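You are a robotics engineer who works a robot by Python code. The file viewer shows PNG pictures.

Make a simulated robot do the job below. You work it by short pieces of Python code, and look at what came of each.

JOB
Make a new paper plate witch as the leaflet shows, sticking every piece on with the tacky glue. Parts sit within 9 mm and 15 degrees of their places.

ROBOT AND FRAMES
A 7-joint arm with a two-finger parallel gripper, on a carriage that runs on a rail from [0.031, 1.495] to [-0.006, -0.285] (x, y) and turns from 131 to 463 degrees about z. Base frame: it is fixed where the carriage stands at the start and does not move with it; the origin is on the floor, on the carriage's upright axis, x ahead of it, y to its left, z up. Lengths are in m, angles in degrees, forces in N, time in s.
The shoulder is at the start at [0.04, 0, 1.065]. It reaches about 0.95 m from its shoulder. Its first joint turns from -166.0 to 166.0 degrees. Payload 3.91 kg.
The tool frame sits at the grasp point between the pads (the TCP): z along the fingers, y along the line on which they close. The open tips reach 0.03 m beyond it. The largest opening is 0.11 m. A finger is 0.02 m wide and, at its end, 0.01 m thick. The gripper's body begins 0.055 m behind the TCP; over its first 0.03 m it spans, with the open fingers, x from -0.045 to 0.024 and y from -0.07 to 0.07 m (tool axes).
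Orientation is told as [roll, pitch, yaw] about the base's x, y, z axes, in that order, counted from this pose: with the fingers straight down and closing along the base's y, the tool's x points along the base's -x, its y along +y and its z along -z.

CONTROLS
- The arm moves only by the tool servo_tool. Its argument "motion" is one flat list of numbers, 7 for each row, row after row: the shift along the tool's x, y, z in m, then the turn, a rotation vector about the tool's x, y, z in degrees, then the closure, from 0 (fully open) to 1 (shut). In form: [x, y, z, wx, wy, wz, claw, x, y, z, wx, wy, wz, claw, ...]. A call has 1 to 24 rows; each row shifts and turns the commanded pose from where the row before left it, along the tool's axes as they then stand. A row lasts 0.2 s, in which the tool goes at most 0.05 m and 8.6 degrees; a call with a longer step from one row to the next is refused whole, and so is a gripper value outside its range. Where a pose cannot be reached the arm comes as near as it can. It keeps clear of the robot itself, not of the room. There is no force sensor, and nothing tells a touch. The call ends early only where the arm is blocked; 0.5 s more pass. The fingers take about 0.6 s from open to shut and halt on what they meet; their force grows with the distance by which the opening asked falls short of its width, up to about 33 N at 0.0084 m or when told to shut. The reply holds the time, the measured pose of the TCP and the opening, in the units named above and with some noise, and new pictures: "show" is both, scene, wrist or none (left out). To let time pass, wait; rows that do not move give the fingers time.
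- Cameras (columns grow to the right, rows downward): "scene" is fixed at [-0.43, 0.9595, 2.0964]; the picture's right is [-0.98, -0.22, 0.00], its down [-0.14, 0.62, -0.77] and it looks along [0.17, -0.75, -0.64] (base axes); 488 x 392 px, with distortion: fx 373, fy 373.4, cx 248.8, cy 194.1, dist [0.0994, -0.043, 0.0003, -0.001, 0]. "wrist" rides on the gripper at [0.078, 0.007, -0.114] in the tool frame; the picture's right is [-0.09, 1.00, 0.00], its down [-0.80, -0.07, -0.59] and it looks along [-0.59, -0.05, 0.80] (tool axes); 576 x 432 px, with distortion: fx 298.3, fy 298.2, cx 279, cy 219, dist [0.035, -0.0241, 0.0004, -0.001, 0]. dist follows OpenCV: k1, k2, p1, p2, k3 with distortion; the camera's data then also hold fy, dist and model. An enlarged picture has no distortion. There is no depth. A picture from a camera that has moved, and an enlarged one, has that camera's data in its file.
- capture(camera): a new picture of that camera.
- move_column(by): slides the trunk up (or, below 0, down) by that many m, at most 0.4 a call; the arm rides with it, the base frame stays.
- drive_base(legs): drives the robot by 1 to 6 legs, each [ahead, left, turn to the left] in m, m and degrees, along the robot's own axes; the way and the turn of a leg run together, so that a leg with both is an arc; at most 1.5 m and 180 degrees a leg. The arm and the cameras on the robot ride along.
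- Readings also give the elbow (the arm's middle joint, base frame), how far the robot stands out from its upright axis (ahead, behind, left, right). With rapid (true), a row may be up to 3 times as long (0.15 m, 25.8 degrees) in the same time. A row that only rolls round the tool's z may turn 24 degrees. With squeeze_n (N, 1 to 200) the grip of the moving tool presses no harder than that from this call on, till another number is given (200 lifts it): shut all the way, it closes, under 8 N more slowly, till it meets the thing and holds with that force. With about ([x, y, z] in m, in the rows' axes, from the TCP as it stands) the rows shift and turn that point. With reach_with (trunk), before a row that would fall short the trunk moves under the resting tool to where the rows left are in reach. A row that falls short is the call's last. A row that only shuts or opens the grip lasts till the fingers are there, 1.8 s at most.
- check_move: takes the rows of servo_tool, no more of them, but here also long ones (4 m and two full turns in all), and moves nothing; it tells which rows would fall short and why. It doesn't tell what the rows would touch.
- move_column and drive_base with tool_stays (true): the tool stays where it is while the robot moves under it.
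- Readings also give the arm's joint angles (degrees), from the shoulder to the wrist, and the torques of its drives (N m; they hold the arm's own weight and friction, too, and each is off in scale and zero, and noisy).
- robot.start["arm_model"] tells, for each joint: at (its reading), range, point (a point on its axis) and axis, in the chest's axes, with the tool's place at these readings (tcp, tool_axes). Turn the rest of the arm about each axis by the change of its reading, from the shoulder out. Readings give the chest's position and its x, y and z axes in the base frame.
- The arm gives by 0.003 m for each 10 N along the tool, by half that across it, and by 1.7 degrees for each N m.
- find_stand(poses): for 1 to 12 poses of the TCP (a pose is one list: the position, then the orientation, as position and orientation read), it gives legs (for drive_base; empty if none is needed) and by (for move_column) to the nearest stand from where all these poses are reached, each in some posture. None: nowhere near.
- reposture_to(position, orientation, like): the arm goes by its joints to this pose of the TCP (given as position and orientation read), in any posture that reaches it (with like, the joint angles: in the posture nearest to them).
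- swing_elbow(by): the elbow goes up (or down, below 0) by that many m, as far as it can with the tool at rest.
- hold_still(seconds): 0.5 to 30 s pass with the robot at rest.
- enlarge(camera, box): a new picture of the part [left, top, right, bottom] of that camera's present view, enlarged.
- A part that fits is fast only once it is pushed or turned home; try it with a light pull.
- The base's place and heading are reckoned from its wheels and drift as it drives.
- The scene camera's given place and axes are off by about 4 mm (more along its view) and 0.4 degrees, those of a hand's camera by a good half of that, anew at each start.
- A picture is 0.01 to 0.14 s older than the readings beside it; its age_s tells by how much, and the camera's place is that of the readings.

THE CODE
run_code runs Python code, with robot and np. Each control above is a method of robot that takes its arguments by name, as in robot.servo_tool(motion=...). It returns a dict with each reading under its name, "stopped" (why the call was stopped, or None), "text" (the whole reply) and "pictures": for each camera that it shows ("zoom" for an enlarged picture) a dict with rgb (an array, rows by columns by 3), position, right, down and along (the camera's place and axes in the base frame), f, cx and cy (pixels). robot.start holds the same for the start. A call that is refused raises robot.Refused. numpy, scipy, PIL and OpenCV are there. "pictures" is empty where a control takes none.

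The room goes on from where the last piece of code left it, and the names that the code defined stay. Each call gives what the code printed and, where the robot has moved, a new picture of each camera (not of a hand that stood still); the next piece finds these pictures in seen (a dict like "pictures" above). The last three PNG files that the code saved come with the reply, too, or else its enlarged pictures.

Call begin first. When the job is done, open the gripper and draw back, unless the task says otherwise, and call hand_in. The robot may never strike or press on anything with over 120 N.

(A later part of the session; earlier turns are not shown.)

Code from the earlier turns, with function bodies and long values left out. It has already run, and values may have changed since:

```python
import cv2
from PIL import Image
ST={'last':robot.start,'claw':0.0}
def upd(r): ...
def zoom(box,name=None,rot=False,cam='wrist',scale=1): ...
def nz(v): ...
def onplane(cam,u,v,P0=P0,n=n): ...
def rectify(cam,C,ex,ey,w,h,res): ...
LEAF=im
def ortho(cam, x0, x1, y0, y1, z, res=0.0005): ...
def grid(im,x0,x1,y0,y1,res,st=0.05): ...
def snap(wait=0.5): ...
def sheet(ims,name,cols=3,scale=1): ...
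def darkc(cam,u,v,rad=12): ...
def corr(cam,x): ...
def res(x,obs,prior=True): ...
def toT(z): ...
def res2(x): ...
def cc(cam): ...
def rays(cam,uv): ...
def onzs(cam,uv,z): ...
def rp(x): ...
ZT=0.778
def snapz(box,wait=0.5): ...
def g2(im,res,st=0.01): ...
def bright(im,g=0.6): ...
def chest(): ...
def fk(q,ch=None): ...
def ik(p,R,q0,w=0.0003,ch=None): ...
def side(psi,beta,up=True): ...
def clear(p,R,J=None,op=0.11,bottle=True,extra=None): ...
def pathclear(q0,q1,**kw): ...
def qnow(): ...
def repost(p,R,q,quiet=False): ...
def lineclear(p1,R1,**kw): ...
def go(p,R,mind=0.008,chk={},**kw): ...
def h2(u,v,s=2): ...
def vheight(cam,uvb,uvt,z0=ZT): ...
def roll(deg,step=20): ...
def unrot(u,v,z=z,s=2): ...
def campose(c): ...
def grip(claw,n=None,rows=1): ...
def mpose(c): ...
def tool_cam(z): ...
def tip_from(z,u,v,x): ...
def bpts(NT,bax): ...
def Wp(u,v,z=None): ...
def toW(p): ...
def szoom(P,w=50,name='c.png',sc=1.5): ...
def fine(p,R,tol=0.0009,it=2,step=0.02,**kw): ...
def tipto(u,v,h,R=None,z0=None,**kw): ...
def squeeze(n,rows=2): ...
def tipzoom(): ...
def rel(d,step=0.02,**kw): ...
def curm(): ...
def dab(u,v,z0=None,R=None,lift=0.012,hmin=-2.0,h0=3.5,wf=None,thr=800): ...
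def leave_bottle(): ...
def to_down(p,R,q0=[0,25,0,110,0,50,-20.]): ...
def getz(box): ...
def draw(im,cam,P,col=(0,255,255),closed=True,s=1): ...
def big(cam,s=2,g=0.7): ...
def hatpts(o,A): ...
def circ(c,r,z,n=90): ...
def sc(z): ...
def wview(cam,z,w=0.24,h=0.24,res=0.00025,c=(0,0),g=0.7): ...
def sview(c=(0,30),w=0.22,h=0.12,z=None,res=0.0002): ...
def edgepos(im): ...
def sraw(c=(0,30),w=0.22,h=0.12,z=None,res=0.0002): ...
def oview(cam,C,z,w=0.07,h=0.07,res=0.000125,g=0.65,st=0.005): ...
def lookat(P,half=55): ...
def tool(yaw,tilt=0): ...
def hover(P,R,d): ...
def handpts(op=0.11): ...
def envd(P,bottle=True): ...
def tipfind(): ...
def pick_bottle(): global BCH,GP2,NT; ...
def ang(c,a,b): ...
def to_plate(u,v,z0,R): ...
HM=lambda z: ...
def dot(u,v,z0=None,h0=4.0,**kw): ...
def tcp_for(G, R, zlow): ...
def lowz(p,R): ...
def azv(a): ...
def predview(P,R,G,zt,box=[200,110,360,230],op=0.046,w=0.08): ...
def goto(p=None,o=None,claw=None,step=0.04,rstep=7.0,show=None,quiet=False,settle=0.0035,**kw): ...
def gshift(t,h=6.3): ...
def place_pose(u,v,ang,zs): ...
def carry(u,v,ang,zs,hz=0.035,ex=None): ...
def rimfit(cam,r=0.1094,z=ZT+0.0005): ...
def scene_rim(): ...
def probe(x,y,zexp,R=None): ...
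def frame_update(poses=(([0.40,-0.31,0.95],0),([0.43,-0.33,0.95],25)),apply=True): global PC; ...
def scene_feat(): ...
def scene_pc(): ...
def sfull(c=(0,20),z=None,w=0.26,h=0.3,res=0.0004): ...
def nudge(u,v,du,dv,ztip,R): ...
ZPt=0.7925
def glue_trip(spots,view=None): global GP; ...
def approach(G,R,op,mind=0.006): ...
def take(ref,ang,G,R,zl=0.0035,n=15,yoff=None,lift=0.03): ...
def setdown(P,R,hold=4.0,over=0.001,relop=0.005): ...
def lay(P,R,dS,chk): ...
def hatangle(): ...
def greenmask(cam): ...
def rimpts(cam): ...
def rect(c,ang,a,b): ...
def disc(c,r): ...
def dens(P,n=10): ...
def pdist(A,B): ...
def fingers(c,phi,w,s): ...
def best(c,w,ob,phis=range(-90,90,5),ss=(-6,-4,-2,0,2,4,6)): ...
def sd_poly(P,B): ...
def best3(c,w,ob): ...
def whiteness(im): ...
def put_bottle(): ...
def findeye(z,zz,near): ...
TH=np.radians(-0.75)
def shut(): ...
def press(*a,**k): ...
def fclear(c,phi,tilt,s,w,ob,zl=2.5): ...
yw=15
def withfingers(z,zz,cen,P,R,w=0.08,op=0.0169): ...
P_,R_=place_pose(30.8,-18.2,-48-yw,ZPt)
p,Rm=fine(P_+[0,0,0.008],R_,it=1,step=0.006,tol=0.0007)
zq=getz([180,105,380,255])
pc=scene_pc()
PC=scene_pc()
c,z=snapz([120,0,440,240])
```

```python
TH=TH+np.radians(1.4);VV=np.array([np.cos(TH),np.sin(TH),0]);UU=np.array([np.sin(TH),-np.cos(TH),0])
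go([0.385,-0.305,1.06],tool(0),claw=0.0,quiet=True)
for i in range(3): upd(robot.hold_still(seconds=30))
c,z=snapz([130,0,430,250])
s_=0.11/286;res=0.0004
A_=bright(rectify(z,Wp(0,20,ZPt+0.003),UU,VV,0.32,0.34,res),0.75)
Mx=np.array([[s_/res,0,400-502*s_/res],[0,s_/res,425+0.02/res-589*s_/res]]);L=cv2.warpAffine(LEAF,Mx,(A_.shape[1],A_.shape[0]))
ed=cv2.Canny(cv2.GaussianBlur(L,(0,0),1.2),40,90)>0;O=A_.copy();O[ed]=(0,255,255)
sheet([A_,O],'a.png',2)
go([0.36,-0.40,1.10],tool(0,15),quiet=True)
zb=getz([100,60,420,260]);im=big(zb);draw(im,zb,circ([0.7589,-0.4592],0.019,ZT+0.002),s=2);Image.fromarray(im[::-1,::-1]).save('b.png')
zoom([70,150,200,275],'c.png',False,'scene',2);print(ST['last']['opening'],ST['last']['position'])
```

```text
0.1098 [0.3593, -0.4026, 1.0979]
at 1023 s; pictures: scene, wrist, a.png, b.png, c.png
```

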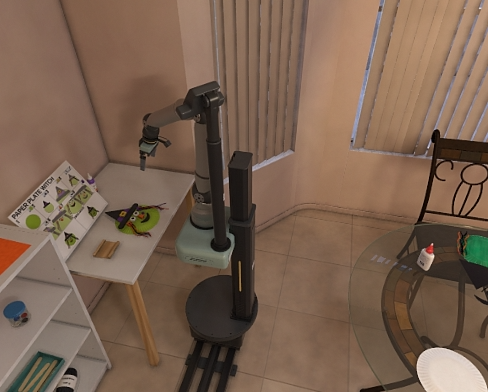

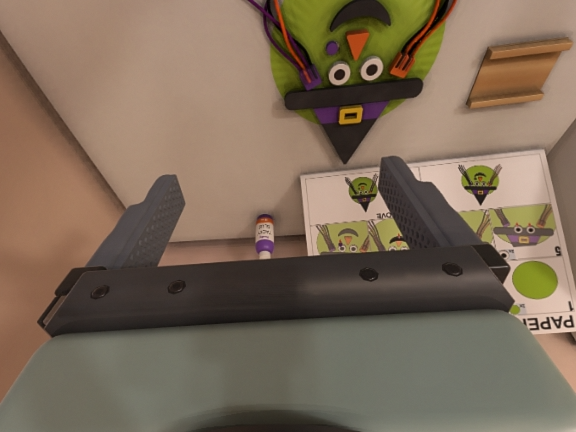

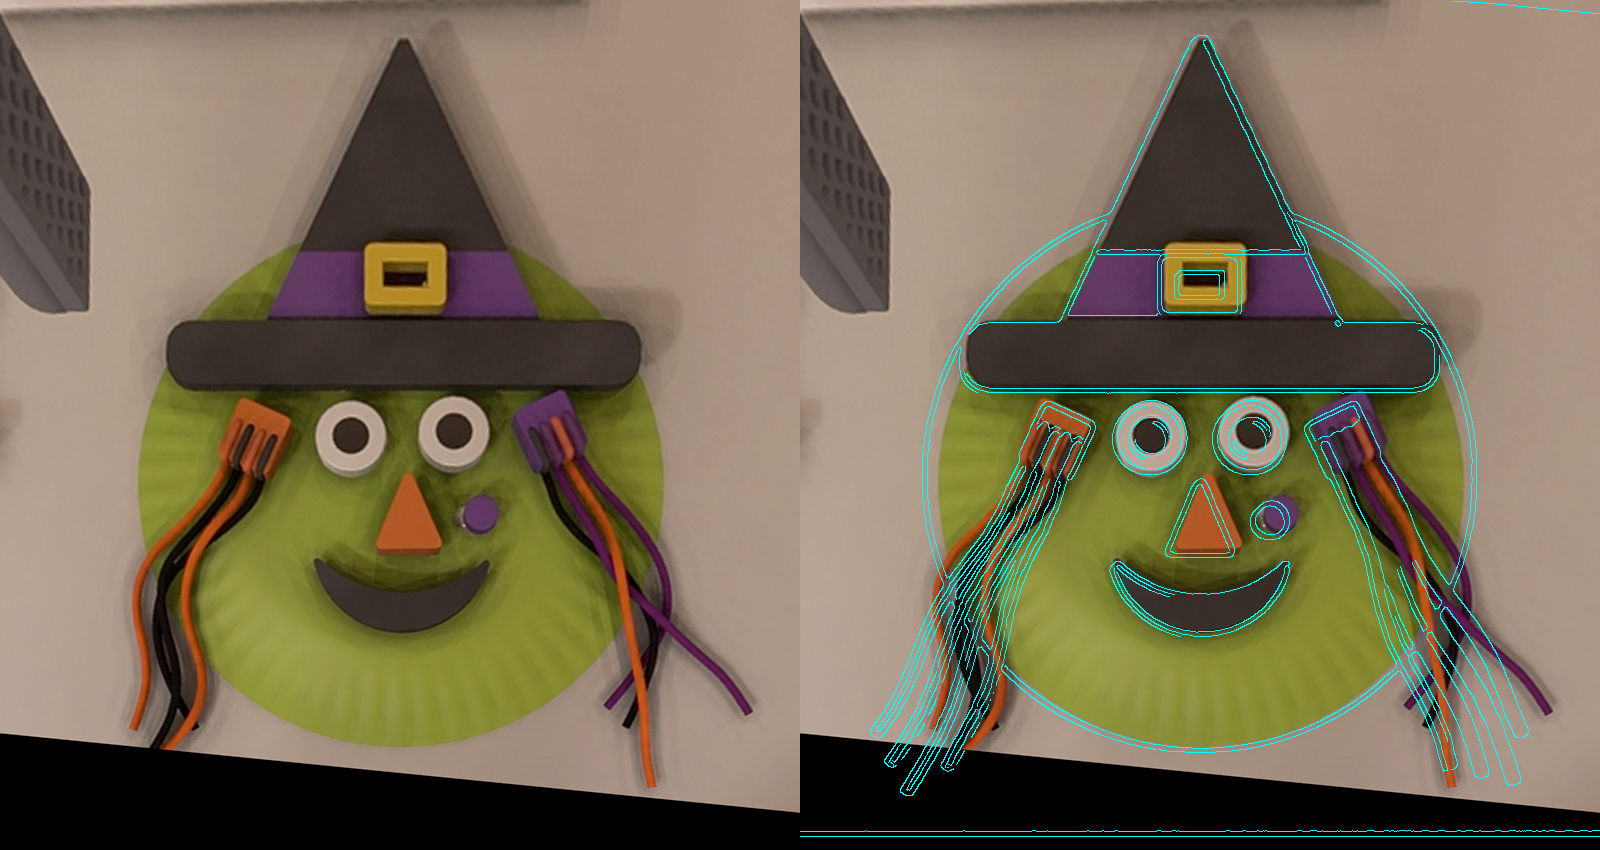

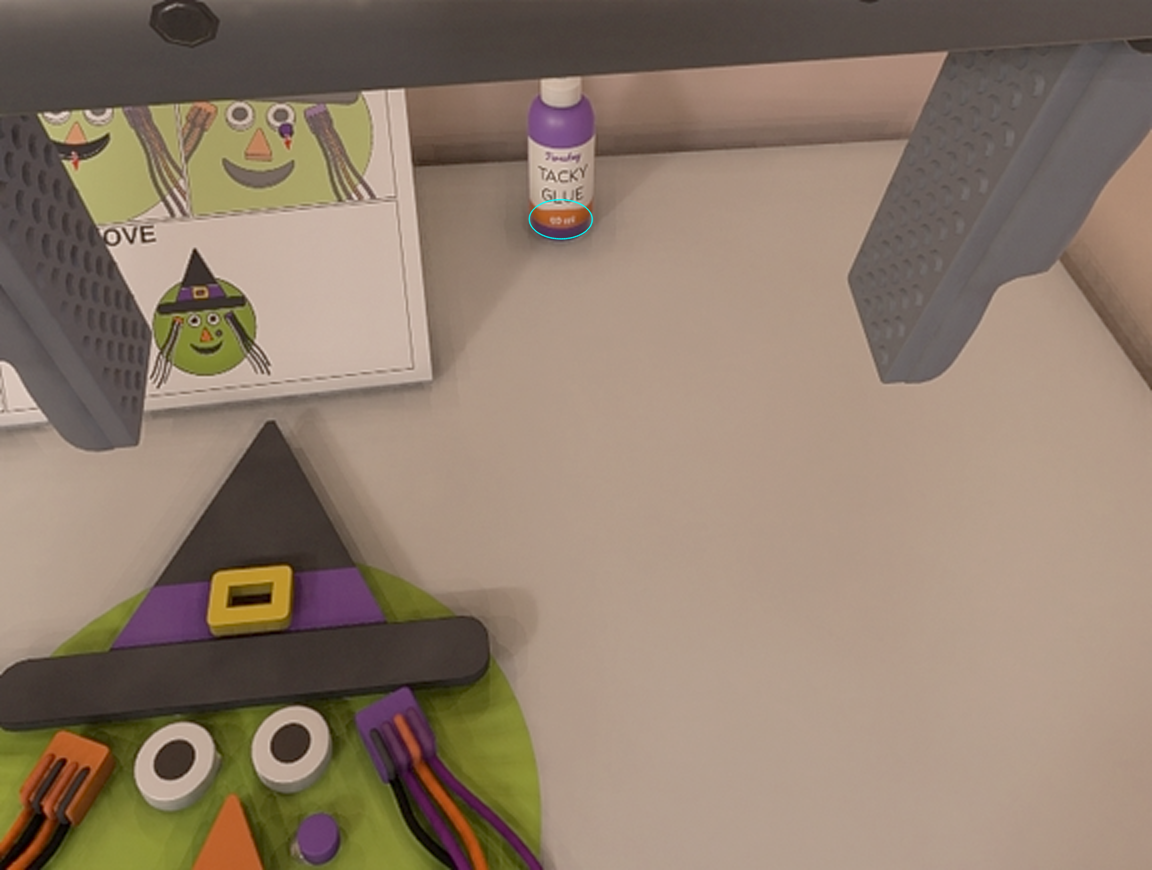

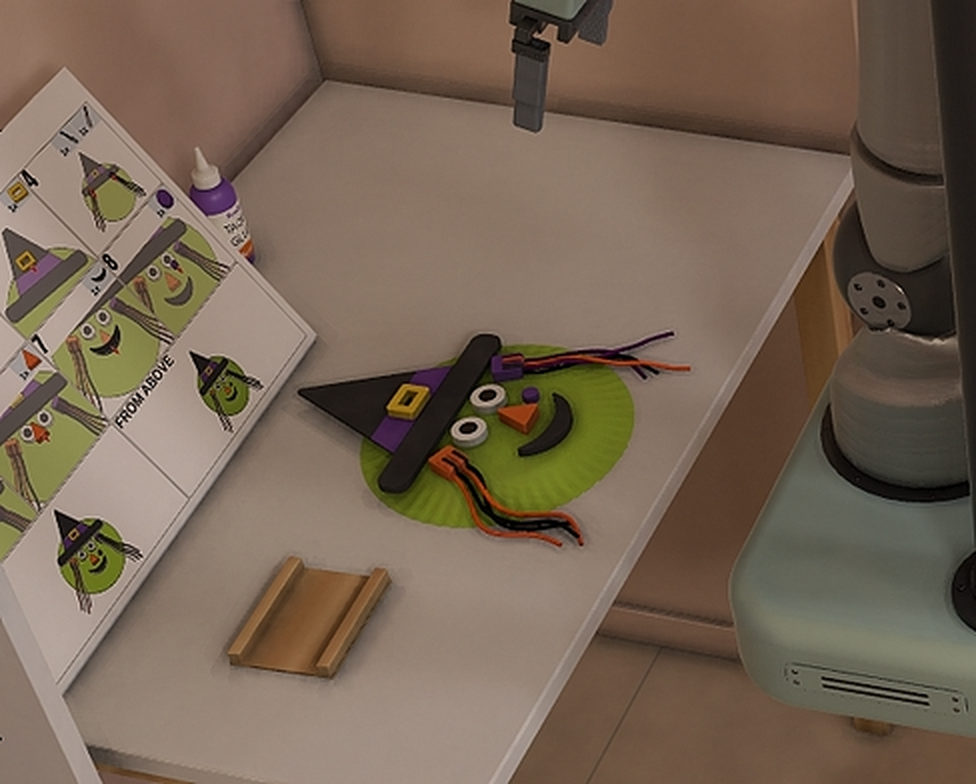

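Request:
hand_in()

```text
Handed in.
```

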